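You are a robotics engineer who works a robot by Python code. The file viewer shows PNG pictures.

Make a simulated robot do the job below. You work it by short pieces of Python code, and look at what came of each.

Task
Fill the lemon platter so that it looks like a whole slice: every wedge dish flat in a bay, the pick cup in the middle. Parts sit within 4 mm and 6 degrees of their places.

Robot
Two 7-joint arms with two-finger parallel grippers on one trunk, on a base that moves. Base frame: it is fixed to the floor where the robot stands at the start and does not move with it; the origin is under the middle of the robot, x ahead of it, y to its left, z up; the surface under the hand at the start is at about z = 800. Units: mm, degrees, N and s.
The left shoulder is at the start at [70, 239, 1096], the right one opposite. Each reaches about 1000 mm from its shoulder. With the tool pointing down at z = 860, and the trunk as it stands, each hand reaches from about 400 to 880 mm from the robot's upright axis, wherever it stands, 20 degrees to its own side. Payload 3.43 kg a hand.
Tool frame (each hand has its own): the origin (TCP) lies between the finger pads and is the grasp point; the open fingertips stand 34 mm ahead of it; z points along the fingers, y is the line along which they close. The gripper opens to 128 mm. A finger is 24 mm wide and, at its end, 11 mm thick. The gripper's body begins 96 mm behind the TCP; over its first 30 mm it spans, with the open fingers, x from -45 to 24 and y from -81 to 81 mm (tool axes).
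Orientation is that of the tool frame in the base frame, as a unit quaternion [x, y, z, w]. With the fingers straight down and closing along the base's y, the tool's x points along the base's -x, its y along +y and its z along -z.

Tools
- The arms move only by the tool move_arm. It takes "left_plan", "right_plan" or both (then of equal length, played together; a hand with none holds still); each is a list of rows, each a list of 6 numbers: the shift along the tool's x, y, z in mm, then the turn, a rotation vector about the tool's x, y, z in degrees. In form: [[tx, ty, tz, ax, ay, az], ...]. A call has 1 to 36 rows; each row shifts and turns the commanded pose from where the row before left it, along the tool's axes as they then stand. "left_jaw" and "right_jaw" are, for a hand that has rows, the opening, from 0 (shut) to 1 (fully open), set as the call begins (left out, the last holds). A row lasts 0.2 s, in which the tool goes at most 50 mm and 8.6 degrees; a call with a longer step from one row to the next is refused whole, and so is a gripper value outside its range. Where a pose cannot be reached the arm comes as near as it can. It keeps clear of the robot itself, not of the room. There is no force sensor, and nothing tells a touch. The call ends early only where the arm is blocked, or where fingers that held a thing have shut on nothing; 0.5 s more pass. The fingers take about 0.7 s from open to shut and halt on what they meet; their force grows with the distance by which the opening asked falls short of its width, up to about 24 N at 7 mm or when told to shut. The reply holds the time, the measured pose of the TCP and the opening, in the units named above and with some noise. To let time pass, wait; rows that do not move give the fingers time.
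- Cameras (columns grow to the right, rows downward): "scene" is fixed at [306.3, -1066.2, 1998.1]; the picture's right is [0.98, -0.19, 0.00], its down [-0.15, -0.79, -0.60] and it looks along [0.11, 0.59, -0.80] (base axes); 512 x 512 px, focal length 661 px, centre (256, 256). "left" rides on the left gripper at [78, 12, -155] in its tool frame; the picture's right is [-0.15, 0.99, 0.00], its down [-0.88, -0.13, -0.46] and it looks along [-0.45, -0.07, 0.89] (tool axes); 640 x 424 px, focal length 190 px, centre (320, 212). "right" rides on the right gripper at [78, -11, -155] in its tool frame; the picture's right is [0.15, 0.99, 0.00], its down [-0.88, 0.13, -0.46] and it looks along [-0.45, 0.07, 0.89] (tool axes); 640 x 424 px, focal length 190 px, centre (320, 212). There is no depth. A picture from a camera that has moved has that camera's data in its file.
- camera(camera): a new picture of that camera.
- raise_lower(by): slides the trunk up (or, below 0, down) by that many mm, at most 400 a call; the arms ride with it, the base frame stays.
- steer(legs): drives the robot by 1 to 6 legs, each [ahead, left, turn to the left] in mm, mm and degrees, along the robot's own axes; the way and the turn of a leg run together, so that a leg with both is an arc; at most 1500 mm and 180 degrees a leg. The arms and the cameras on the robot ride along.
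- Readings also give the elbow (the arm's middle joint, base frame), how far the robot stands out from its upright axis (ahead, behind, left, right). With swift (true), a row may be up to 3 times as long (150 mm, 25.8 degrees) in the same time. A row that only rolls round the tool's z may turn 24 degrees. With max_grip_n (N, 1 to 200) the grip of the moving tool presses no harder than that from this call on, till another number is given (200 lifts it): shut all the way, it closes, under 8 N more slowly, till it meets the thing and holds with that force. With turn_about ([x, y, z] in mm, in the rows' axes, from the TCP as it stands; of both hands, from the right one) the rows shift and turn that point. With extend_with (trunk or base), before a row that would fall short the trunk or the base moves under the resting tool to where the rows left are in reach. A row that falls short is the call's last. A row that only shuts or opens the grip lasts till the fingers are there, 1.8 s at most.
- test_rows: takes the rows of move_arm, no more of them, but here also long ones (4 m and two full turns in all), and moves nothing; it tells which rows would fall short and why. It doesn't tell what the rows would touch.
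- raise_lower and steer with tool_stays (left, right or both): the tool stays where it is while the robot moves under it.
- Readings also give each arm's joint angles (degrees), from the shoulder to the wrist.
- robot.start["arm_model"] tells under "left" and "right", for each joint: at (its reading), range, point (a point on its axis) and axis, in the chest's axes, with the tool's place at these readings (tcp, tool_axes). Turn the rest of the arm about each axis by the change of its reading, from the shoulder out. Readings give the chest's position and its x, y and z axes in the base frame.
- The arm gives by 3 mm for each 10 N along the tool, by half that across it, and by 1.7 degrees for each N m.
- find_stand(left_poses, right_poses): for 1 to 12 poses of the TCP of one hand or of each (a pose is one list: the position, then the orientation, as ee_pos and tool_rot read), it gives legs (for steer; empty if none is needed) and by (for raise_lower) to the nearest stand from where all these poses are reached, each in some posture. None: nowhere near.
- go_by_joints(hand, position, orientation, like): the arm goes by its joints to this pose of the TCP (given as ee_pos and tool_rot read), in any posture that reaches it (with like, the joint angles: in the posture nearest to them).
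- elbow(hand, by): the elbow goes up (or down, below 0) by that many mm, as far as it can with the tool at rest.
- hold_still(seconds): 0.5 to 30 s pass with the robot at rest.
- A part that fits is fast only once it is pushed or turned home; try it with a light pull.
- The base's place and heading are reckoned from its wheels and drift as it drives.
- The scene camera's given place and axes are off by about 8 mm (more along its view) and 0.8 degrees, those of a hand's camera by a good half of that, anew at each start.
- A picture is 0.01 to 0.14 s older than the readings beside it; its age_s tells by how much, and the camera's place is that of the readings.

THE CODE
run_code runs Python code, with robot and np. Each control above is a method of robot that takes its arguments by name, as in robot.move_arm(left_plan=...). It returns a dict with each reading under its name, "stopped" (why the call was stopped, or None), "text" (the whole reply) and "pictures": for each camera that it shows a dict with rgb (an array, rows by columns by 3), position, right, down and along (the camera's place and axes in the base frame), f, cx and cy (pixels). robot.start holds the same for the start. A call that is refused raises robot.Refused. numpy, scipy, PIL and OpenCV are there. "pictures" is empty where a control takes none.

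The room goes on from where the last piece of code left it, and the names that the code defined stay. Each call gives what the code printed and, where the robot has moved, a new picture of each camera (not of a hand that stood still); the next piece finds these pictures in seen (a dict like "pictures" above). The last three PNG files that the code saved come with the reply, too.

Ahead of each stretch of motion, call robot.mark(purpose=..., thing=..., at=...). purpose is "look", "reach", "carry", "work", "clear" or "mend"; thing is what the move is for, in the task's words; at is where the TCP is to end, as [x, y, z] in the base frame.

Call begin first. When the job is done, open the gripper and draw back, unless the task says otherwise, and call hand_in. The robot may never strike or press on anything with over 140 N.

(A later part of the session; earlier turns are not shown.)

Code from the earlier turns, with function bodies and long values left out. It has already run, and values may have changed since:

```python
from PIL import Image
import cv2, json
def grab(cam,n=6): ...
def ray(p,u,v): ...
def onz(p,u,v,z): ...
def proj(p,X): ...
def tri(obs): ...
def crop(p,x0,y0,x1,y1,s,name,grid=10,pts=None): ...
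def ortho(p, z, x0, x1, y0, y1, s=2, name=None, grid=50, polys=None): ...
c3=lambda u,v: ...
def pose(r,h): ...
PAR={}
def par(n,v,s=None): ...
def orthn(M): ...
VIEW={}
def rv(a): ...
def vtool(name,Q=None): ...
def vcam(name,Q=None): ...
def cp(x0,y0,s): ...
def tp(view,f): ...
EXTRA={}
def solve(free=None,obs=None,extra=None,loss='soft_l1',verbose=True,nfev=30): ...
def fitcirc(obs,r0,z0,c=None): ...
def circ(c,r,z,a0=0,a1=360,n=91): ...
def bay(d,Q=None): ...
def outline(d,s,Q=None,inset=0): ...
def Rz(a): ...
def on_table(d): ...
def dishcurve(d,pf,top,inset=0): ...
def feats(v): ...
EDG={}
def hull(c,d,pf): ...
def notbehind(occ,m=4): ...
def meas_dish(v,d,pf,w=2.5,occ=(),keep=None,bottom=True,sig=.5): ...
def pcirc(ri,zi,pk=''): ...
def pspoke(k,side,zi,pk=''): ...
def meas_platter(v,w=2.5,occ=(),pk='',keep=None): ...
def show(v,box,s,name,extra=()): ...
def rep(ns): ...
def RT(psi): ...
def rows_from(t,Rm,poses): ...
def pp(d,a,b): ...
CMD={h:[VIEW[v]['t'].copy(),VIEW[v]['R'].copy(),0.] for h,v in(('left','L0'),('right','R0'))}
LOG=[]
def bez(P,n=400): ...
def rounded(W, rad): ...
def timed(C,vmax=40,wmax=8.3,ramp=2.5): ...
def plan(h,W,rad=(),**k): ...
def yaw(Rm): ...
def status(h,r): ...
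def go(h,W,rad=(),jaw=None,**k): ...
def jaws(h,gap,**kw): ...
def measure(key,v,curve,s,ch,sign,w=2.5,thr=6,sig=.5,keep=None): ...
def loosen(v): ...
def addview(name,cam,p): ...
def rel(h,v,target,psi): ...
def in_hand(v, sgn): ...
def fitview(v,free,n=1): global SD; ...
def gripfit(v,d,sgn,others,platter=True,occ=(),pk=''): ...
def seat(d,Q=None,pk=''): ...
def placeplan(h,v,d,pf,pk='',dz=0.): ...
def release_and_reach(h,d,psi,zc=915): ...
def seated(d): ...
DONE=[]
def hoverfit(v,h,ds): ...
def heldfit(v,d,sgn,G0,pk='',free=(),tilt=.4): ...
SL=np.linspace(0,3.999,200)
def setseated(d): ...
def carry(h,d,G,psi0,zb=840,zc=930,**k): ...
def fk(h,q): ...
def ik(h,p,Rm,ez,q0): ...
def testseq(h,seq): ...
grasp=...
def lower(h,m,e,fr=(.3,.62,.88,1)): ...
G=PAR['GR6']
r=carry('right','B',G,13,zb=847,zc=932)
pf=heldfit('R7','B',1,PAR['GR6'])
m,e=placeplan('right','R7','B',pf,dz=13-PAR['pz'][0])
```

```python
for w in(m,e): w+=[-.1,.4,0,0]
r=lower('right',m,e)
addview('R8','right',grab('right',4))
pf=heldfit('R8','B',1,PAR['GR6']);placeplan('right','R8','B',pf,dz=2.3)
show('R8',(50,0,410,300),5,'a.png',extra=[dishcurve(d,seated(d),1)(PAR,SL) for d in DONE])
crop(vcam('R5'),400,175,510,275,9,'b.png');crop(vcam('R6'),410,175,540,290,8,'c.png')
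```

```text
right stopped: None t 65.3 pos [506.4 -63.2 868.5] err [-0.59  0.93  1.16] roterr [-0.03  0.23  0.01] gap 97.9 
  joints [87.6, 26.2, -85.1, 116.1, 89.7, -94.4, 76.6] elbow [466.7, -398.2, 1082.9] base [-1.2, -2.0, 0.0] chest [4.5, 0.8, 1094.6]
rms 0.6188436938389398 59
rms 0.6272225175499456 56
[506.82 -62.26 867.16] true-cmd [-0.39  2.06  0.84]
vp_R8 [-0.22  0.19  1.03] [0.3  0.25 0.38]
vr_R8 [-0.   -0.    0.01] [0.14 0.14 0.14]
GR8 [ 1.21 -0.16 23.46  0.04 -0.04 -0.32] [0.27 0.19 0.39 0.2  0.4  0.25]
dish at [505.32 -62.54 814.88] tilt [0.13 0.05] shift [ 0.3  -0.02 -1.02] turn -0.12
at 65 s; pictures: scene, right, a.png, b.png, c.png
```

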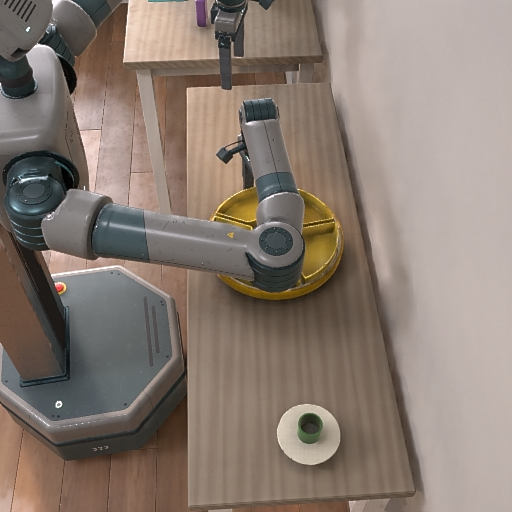

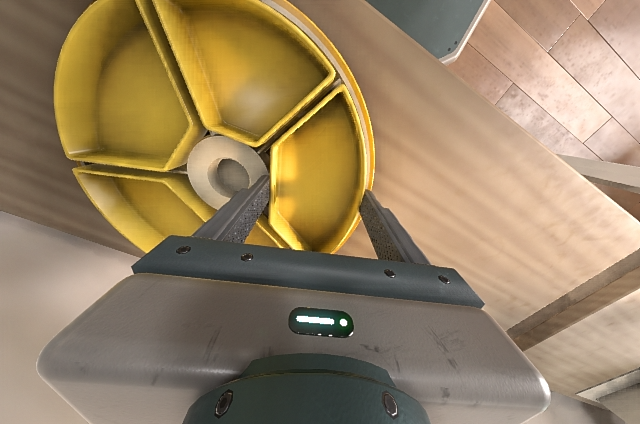

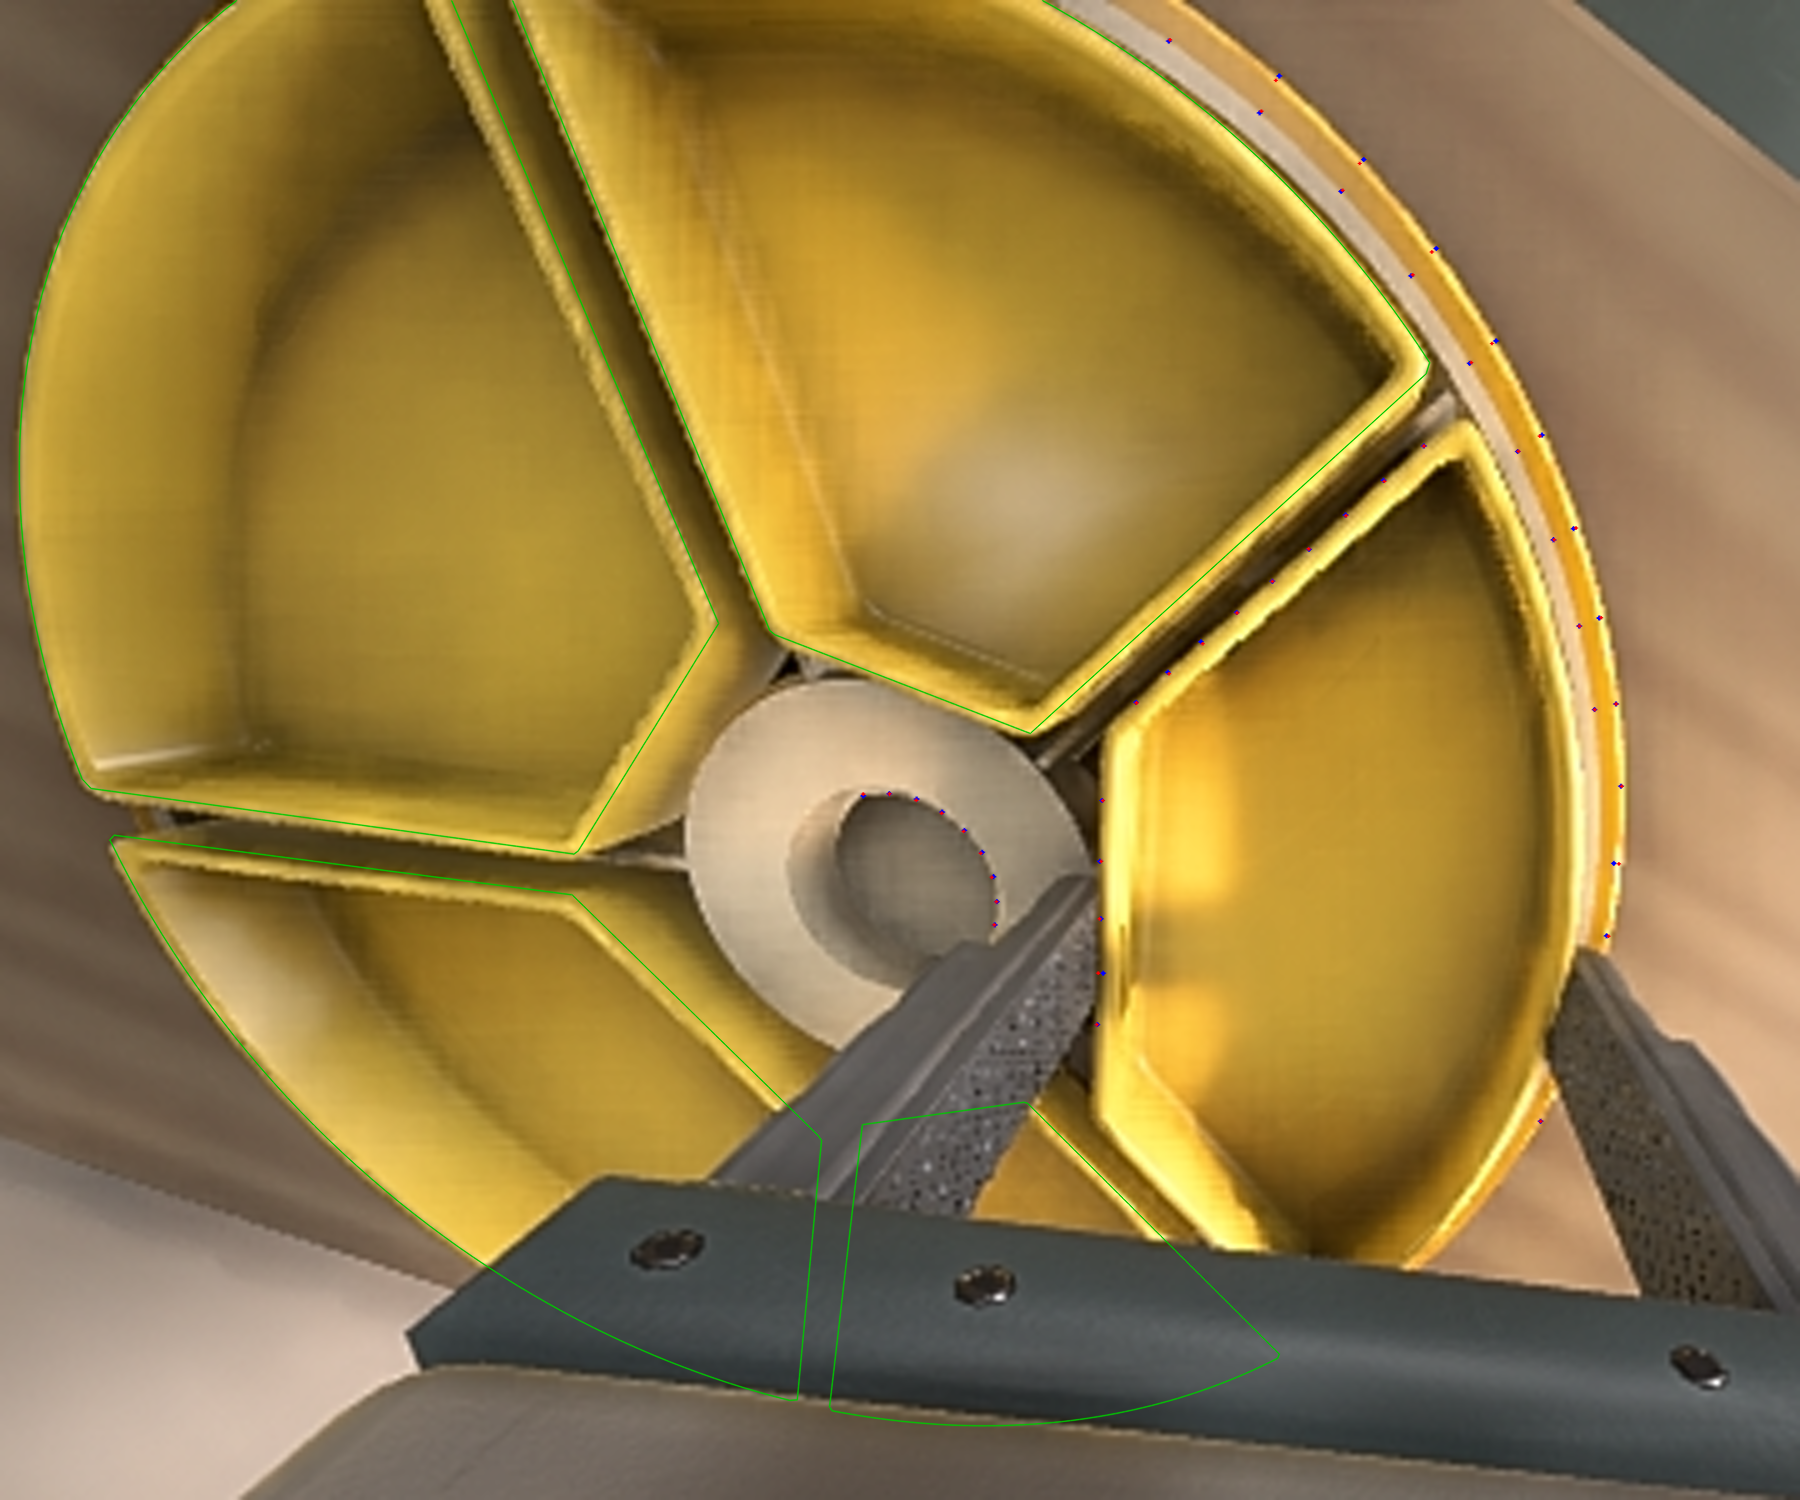

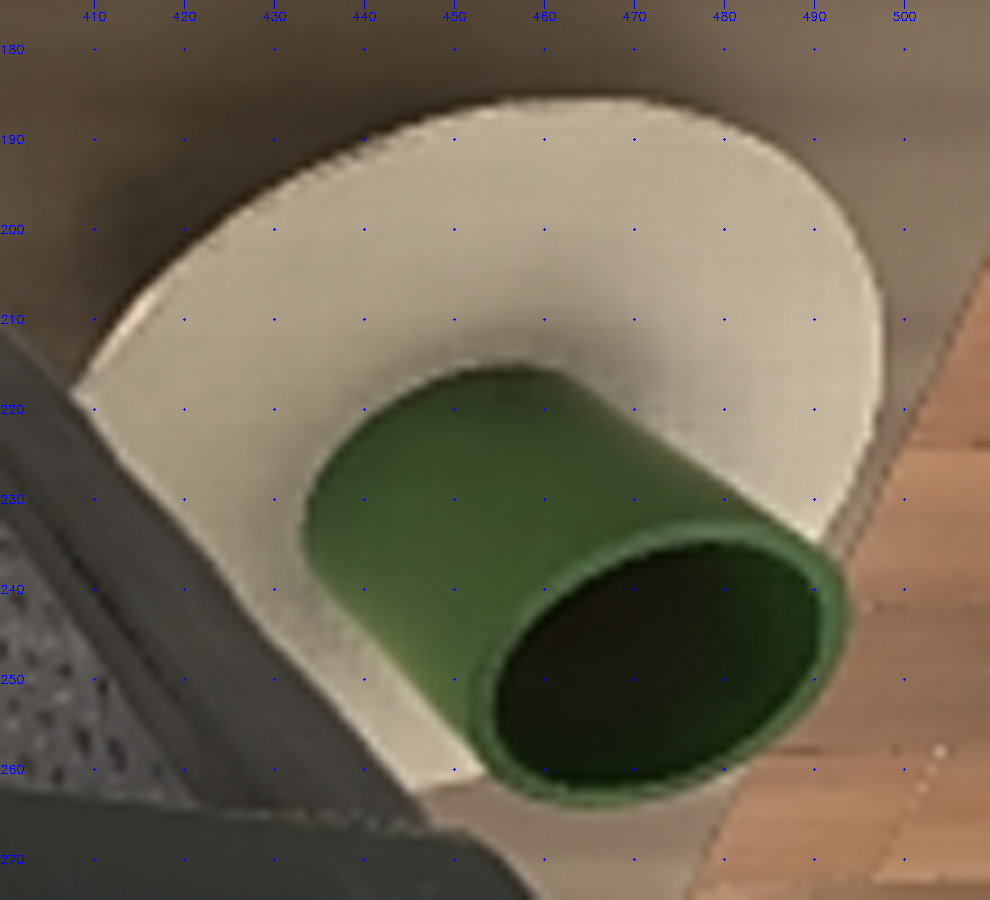

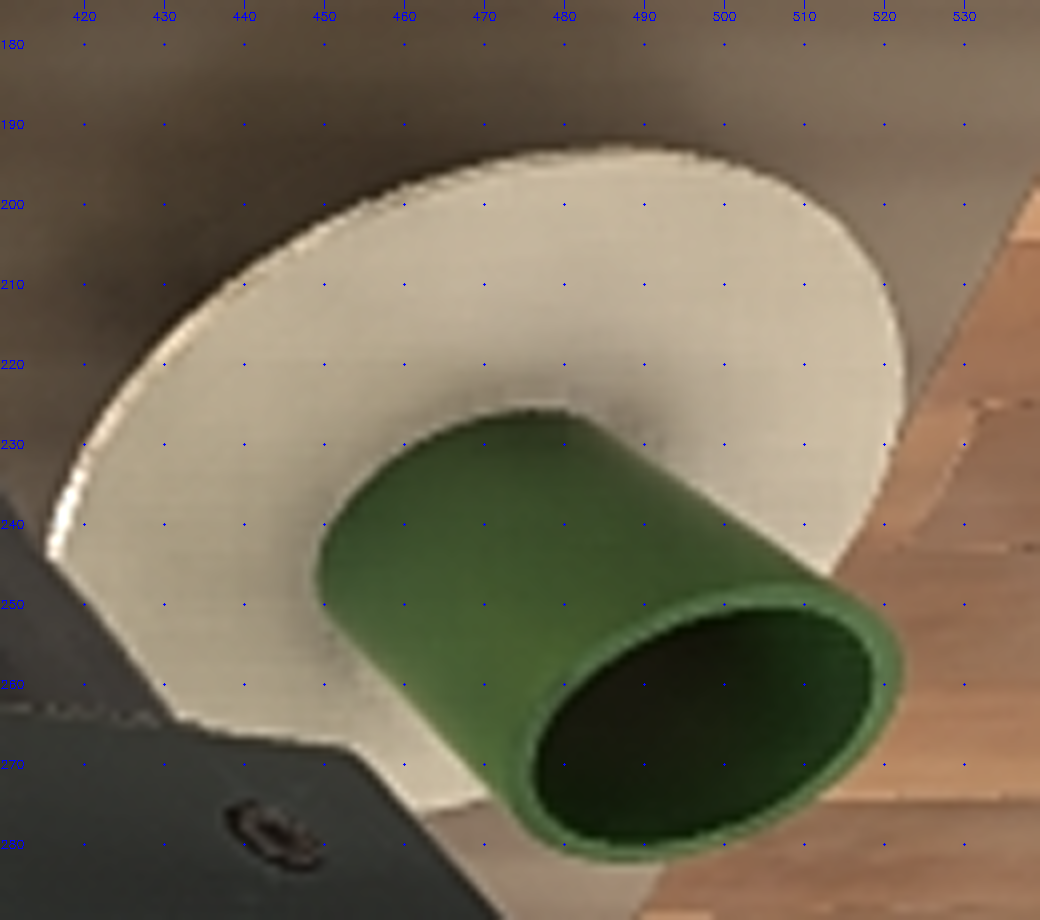

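```python
par('cup',[498,-628,835],8);par('cupd',[20.5,44,17.7],[2,6,2])
def cup_stand(Q): return Q['cup'],np.eye(3)
def cupcurve(pf,top,ri=0):
    def f(Q,s):
        t,Rm=pf(Q);a=-np.radians(s);r=Q['cupd'][ri];return np.stack([r*np.cos(a),r*np.sin(a),np.full(len(a),Q['cupd'][1]*top)],-1)@Rm.T+t
    return f
def meas_cup(v,pf,w=2.5,bottom=True):
    V=feats(v)
    if 'Gr' not in V:
        im=V['p']['rgb'].astype(float);V['Gr']=-(im[...,0]-.6*im[...,1])*2
        V['M']=V['M']&~cv2.dilate((im[...,1]-im[...,0]>8).astype(np.uint8),np.ones((9,9)))
    c=vcam(v);s=np.arange(0,360,12.);t,Rm=pf(PAR);o=Rm.T@(c['position']-t);a=-np.radians(s);f=o[0]*np.cos(a)+o[1]*np.sin(a)-PAR['cupd'][0]
    measure((v,'cup','t'),v,cupcurve(pf,1),s[f<0],'Gr',-1,w,thr=4)
    measure((v,'cup','b'),v,cupcurve(pf,0),s[f>0] if bottom else [],'Gr',-1,w,thr=4)
    measure((v,'cup','i'),v,cupcurve(pf,1,2),s,'Lu',1,min(w,1.5),thr=4) if v[0]!='S' else None
for it in range(3):
    for v in('R5','R6','S0'):meas_cup(v,cup_stand,w=[5,3,2][it])
    SD=solve(free=['cup','cupd'],obs=[],extra=[e for k,e in EXTRA.items() if k[1]=='cup' and (it>0 or k[2]!='i')]);rep(['cup','cupd'])
rep(['prad'])
show('R6',(410,175,540,290),8,'a.png');show('S0',(270,395,350,470),10,'b.png')
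```

```text
rms 0.5392470895122342 96
cup [ 496.93 -628.1   839.28] [0.16 0.15 0.3 ]
cupd [21.52 38.69 17.7 ] [0.14 0.38 2.  ]
rms 0.45567495712826084 149
cup [ 496.86 -627.94  839.49] [0.15 0.14 0.27]
cupd [21.82 38.27 18.49] [0.1  0.26 0.08]
rms 0.4799219136345968 154
cup [ 496.83 -627.92  839.49] [0.15 0.14 0.27]
cupd [21.84 38.22 18.55] [0.1  0.26 0.08]
prad [ 20.99  45.5  146.58 152.33 156.64   2.29] None
at 65 s; pictures: a.png, b.png
```

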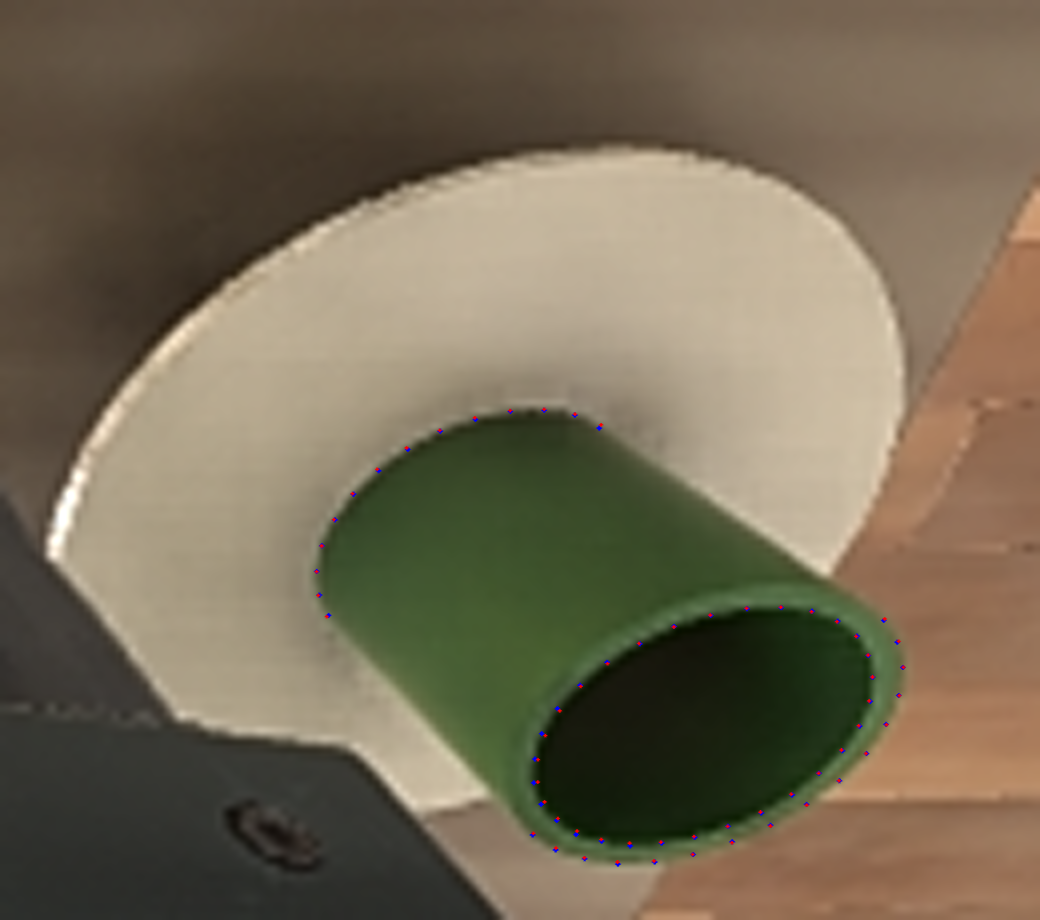

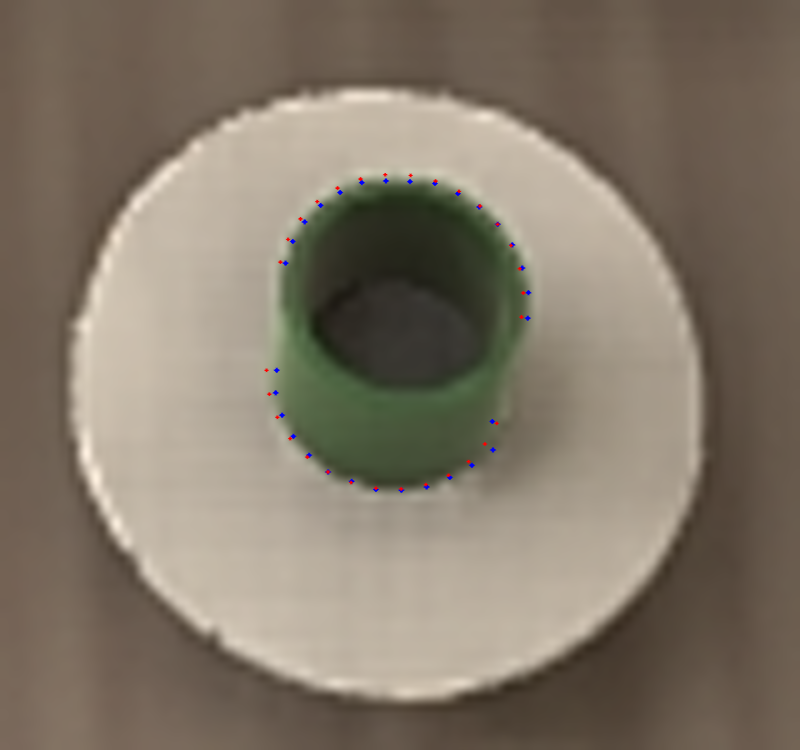

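```python
H=PAR['pc'];ims=[]
for v in('L3','L4','L8','L12','R4','R7'):
    ims.append(ortho(vcam(v),828.5,H[0]-35,H[0]+35,H[1]-35,H[1]+35,8,None,grid=0,polys=[circ(H,22,828.5,a,a+6,3) for a in range(0,360,20)])[:560,:560])
Image.fromarray(np.vstack([np.hstack(ims[:3]),np.hstack(ims[3:])])).save('a.png')
rep(['eb_left','eb_right','eb_scene'])
```

```text
eb_left [ 0.01 -0.37] None
eb_right [ 0.12 -0.14] None
eb_scene [0.07 0.01] None
at 65 s; pictures: a.png
```

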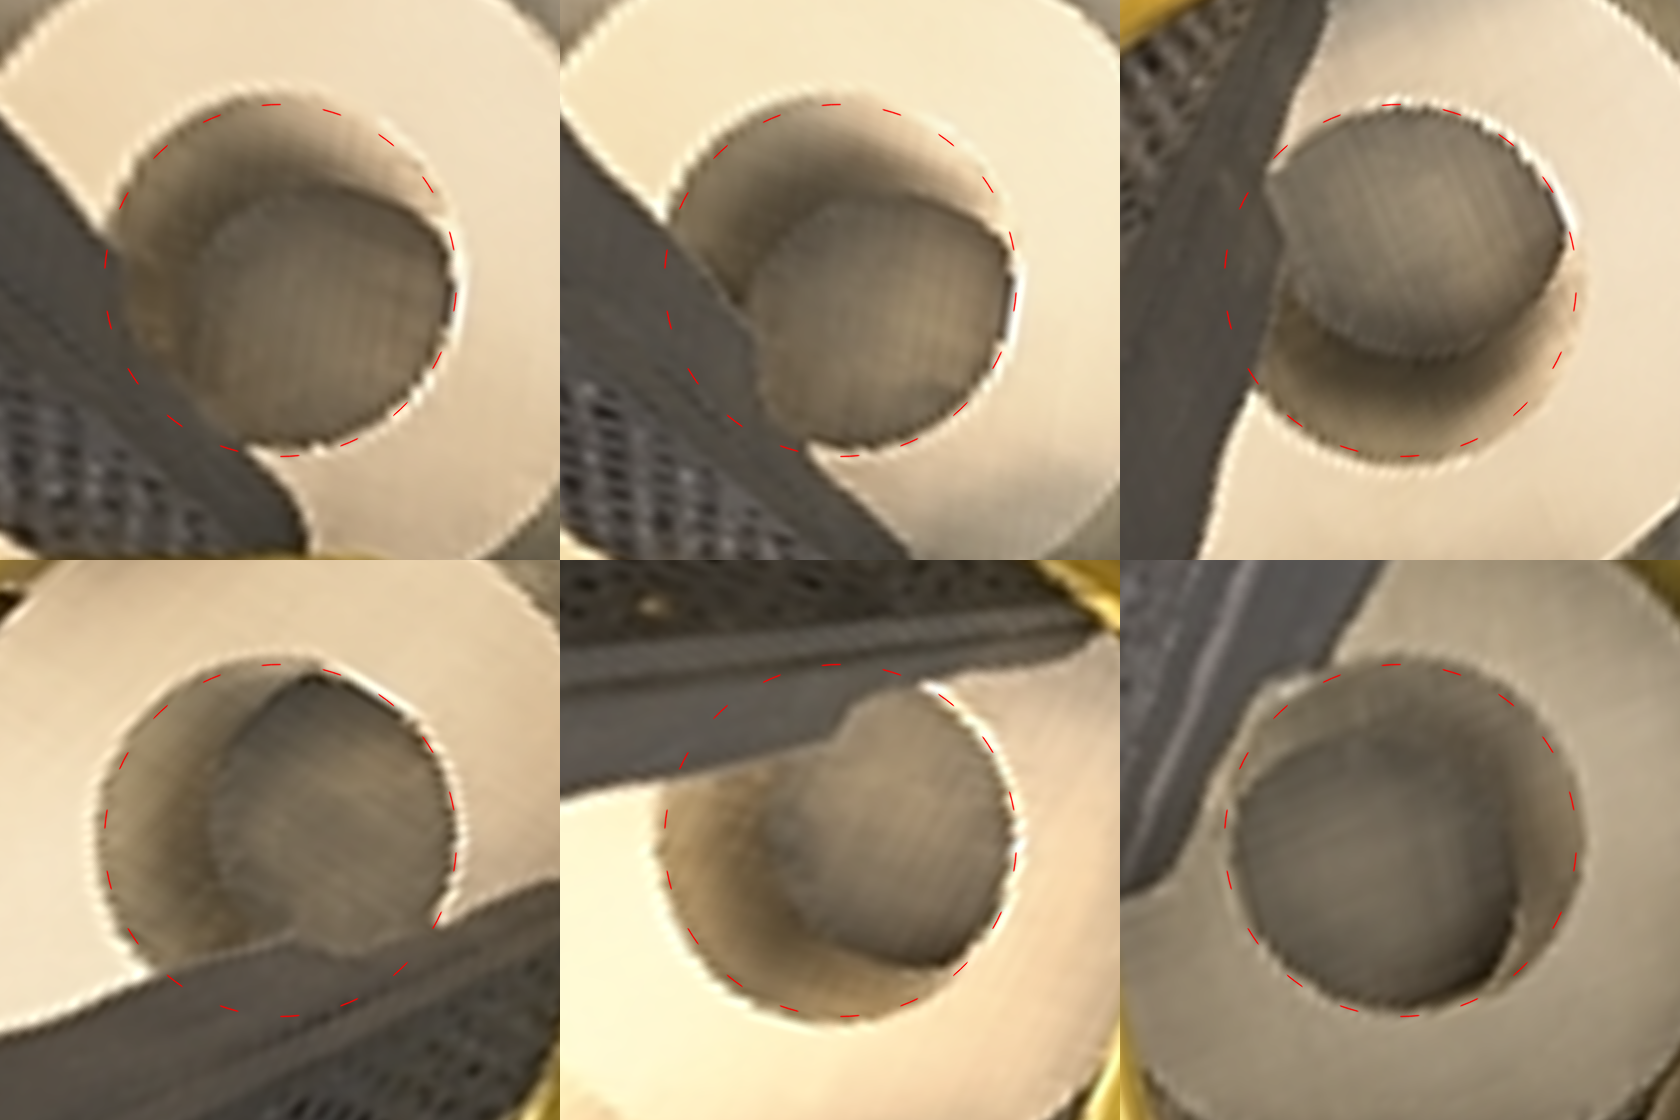

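```python
t,_,ps=CMD['right'];c=PAR['cup']
robot.mark(purpose='clear',thing='wedge dish',at=[t[0],t[1],905])
jaws('right',116)
go('right',[[t[0],t[1],905,ps]],vmax=34,ramp=1.5);setseated('B')
robot.mark(purpose='reach',thing='pick cup',at=[c[0],c[1],896])
r=go('right',[[c[0],c[1],965,ps],[c[0],c[1],925,ps]],[(90,35)],jaw=72,vmax=46)
addview('R9','right',grab('right',4));print(VIEW['R9']['t'])
for it in range(2):
    meas_cup('R9',cup_stand,w=4-2*it);fitview('R9',[])
rep(['vp_R9','vr_R9']);print(vtool('R9')[0]-CMD['right'][0])
show('R9',(240,110,400,250),8,'a.png')
```

```text
right stopped: None t 65.9 pos [506.1 -63.5 868.6] err [-0.89  0.63  1.26] roterr [-0.03  0.23  0.01] gap 115.7 
  joints [87.6, 26.2, -85.1, 116.1, 89.7, -94.4, 76.6] elbow [468.4, -398.7, 1079.3] base [-1.2, -2.0, 0.0] chest [4.4, 0.8, 1094.6]
3 rows
right stopped: None t 66.9 pos [507.2 -63.1 906.4] err [0.21 1.03 1.4 ] roterr [-0.03  0.23  0.01] gap 115.7 
  joints [90.7, 26.0, -82.7, 115.5, 93.8, -96.6, 76.6] elbow [469.1, -397.9, 1104.3] base [-1.2, -2.0, 0.0] chest [4.4, 0.9, 1094.5]
16 rows
right stopped: None t 71.2 pos [ 496.7 -629.5  924.8] err [-0.13 -1.58 -0.2 ] roterr [-0.04  0.34  0.01] gap 71.4 
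  joints [86.7, 81.7, -75.6, 92.7, 89.9, -101.2, -2.2] elbow [164.9, -657.7, 1100.3] base [-1.2, -2.0, 0.0] chest [4.2, -0.4, 1096.5]
[ 496.56 -628.32  924.  ]
rms 1.2222107721081055 56
rms 0.816105899702455 51
vp_R9 [-1.11  0.84  0.02] [0.28 0.21 0.63]
vr_R9 [-0.05  0.01 -0.  ] [0.14 0.14 0.15]
[-1.39  0.44 -0.97]
at 71 s; pictures: scene, right, a.png
```

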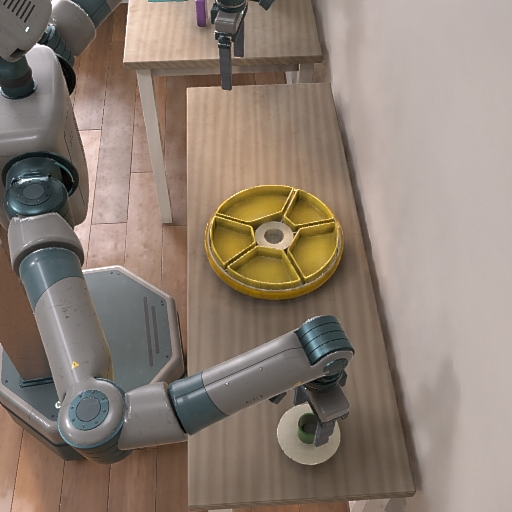

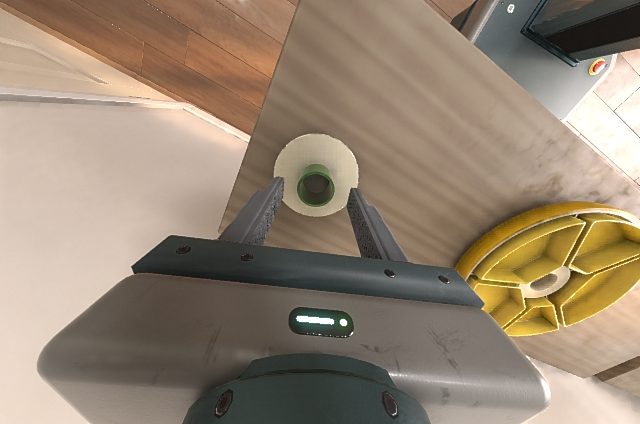

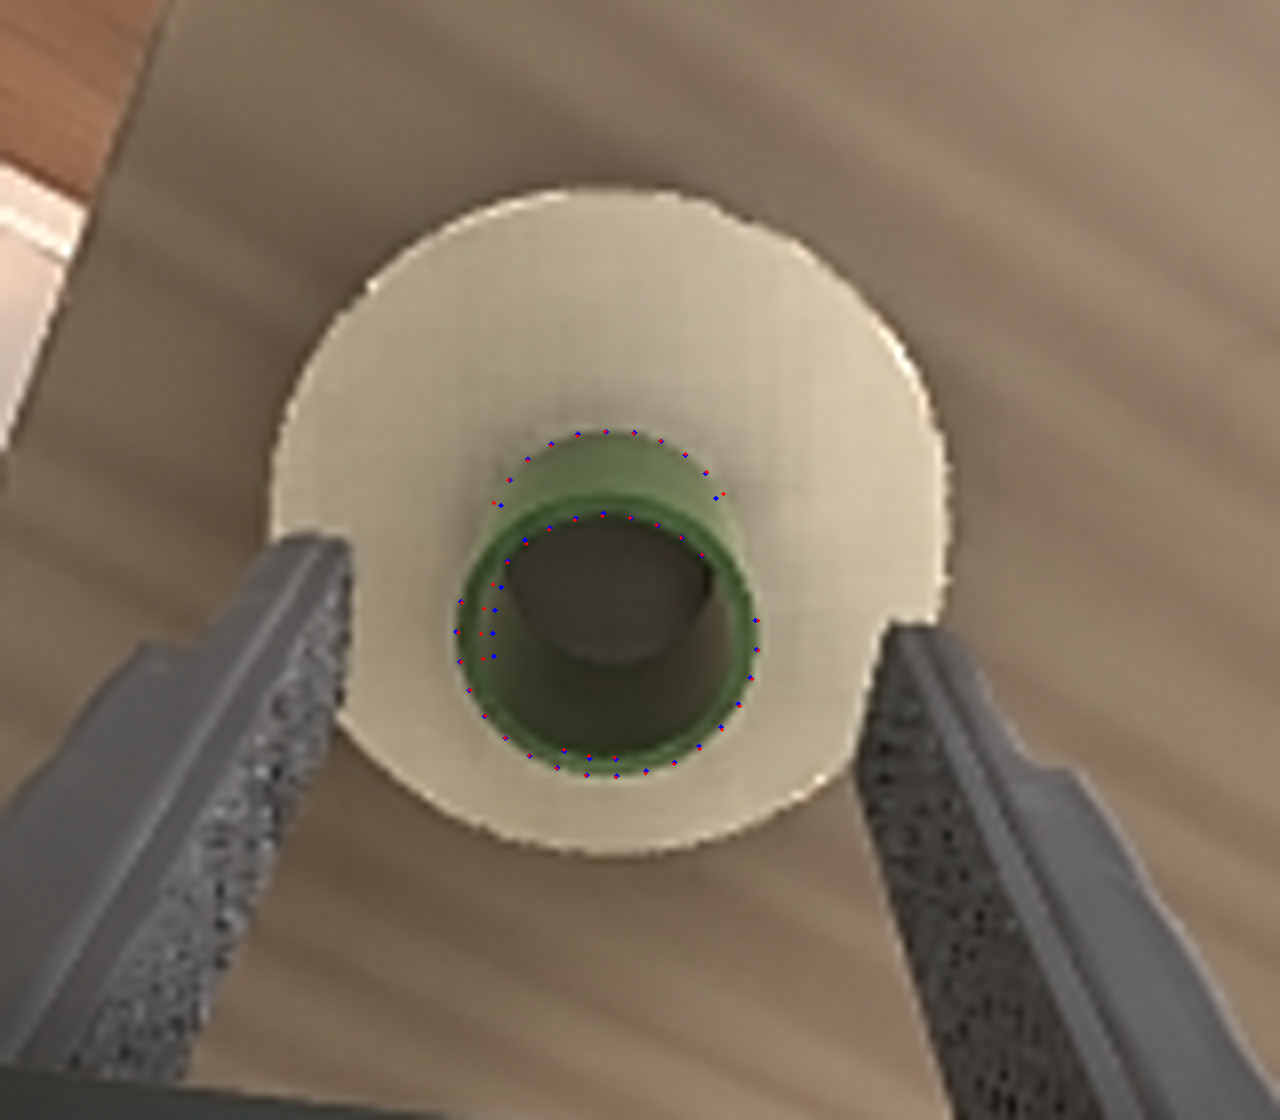

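```python
addview('S1','scene',grab('scene',6))
c=PAR['cup'];w=rel('right','R9',[c[0],c[1],897.3],CMD['right'][2]);w[3]=CMD['right'][2];print(w)
go('right',[w],vmax=25);r=jaws('right',0,max_grip_n=12)
addview('R10','right',grab('right',4));print(VIEW['R10']['t'])
def cup_hand(v):
    B=np.diag([-1.,1,-1])
    def pf(Q):
        t,Rm=vtool(v,Q);G=Q['G'+v];Rd=Rm@rv(np.r_[G[3:5],0])@B
        return t+Rm@G[:3]-Rd[:,2]*Q['cupd'][1],Rd
    return pf
par('GR10',[0,0,20,0,0],[3,1,2,.3,.3]);pf=cup_hand('R10')
for it in range(2):
    meas_cup('R10',pf,w=3-it);EXTRA.pop(('R10','cup','i'),None);EDG.pop(('R10','cup','i'),None);EXTRA[('R10','flat')]=lambda Q,gc,pf=pf:(pf(Q)[0][2:]-Q['cup'][2])/.3;fitview('R10',['GR10'])
rep(['GR10','vp_R10']);show('R10',(240,110,400,250),8,'a.png')
```

```text
[ 498.22 -628.37  898.27   13.09]
4 rows
right stopped: None t 72.4 pos [ 499.5 -629.1  898.5] err [ 1.28 -0.73  0.23] roterr [-0.04  0.34  0.13] gap 71.4 
  joints [84.0, 81.8, -76.6, 92.9, 89.5, -97.6, -2.2] elbow [162.5, -658.6, 1094.5] base [-1.2, -2.0, 0.0] chest [4.2, -0.4, 1096.5]
right stopped: None t 73.9 pos [ 499.5 -629.2  898.3] err [ 1.28 -0.83  0.03] roterr [0.1  0.13 0.13] gap 43.6 
  joints [83.8, 81.9, -76.5, 93.0, 89.5, -97.4, -2.3] elbow [159.9, -660.2, 1097.3] base [-1.2, -2.0, 0.0] chest [4.1, -0.5, 1096.5]
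[ 498.2  -628.3   898.47]
rms 0.6410525274181225 33
rms 0.779062318682648 36
GR10 [ 0.33 -0.29 20.36 -0.    0.02] [0.34 0.23 0.65 0.28 0.29]
vp_R10 [ 0.    0.   -0.36] [0.9  0.9  0.65]
at 74 s; pictures: scene, right, a.png
```

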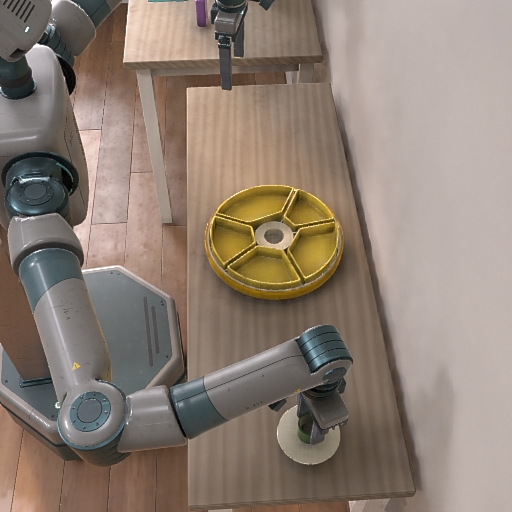

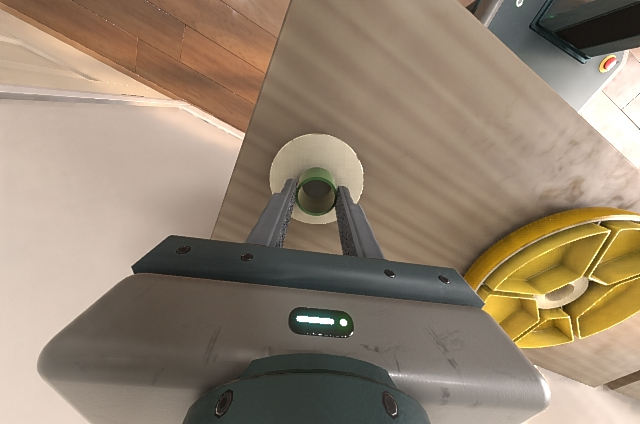

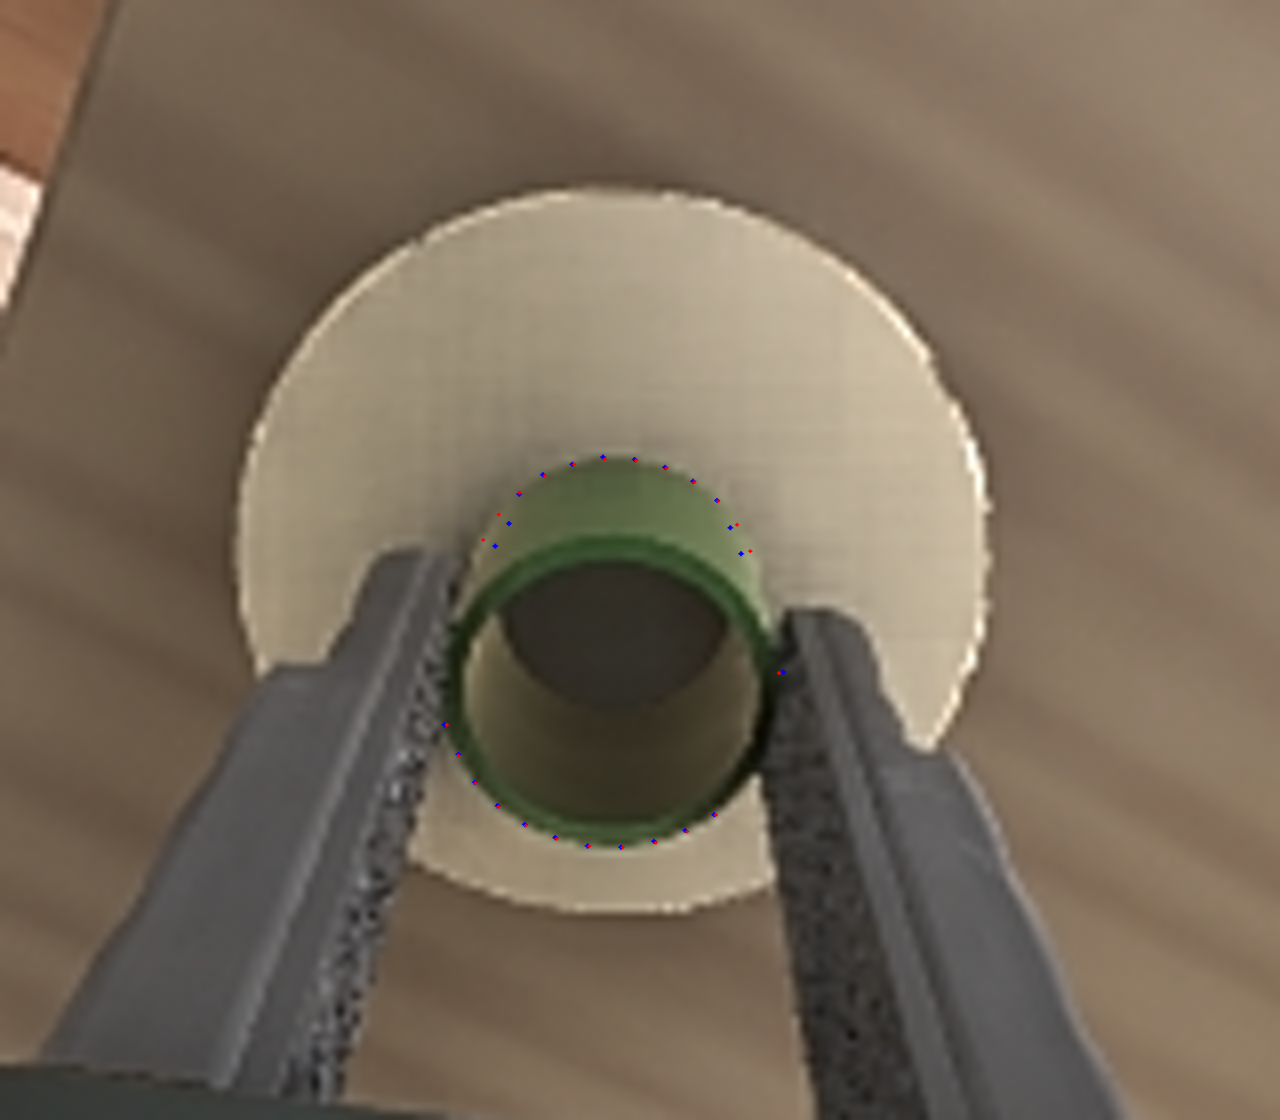

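```python
t,_,ps=CMD['right'];G=PAR['GR10'];q=PAR['pc']-(RT(ps)@np.r_[G[:2],0])[:2]+[.4,-1.4]
robot.mark(purpose='carry',thing='pick cup',at=[q[0],q[1],872])
r=go('right',[[t[0],t[1],945,ps],[q[0],q[1],945,ps],[q[0],q[1],895.5,ps]],[(32,70),(70,32)],vmax=42,ramp=3)
addview('R11','right',grab('right',8));print(VIEW['R11']['t'])
par('GR11',PAR['GR10'],[.4,.3,.5,.2,.5]);pf=cup_hand('R11');oc=[(e,seated(e)) for e in DONE]
for it in range(2):
    meas_platter('R11',w=3-it,occ=oc,keep=lambda X,c:np.linalg.norm(X[:,:2]-PAR['pc'],axis=1)>100);fitview('R11',[])
rep(['vp_R11','vr_R11']);print(pf(PAR)[0],PAR['pc'])
show('R11',(160,0,480,280),5,'a.png',extra=[dishcurve(d,seated(d),1)(PAR,SL) for d in DONE])
crop(vcam('R11'),265,125,370,230,12,'b.png',grid=0)
```

```text
17 rows
right stopped: None t 77.7 pos [ 530.4 -155.7  907. ] err [ 1.87  1.29 11.5 ] roterr [ 0.17 -0.44 -0.12] gap 41.6 
  joints [89.7, 38.0, -81.5, 116.5, 93.1, -97.2, 65.6] elbow [425.0, -477.7, 1098.3] base [-1.1, -2.0, 0.0] chest [3.5, 0.1, 1095.2]
[ 530.08 -155.5   905.75]
rms 0.4695633510303739 34
rms 0.4706941688641262 34
vp_R11 [-0.04  0.54  1.16] [0.38 0.39 0.62]
vr_R11 [-0.02  0.01  0.  ] [0.14 0.14 0.15]
[ 530.16 -155.02  848.33] [ 527.87 -155.94]
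at 78 s; pictures: scene, right, a.png, b.png
```

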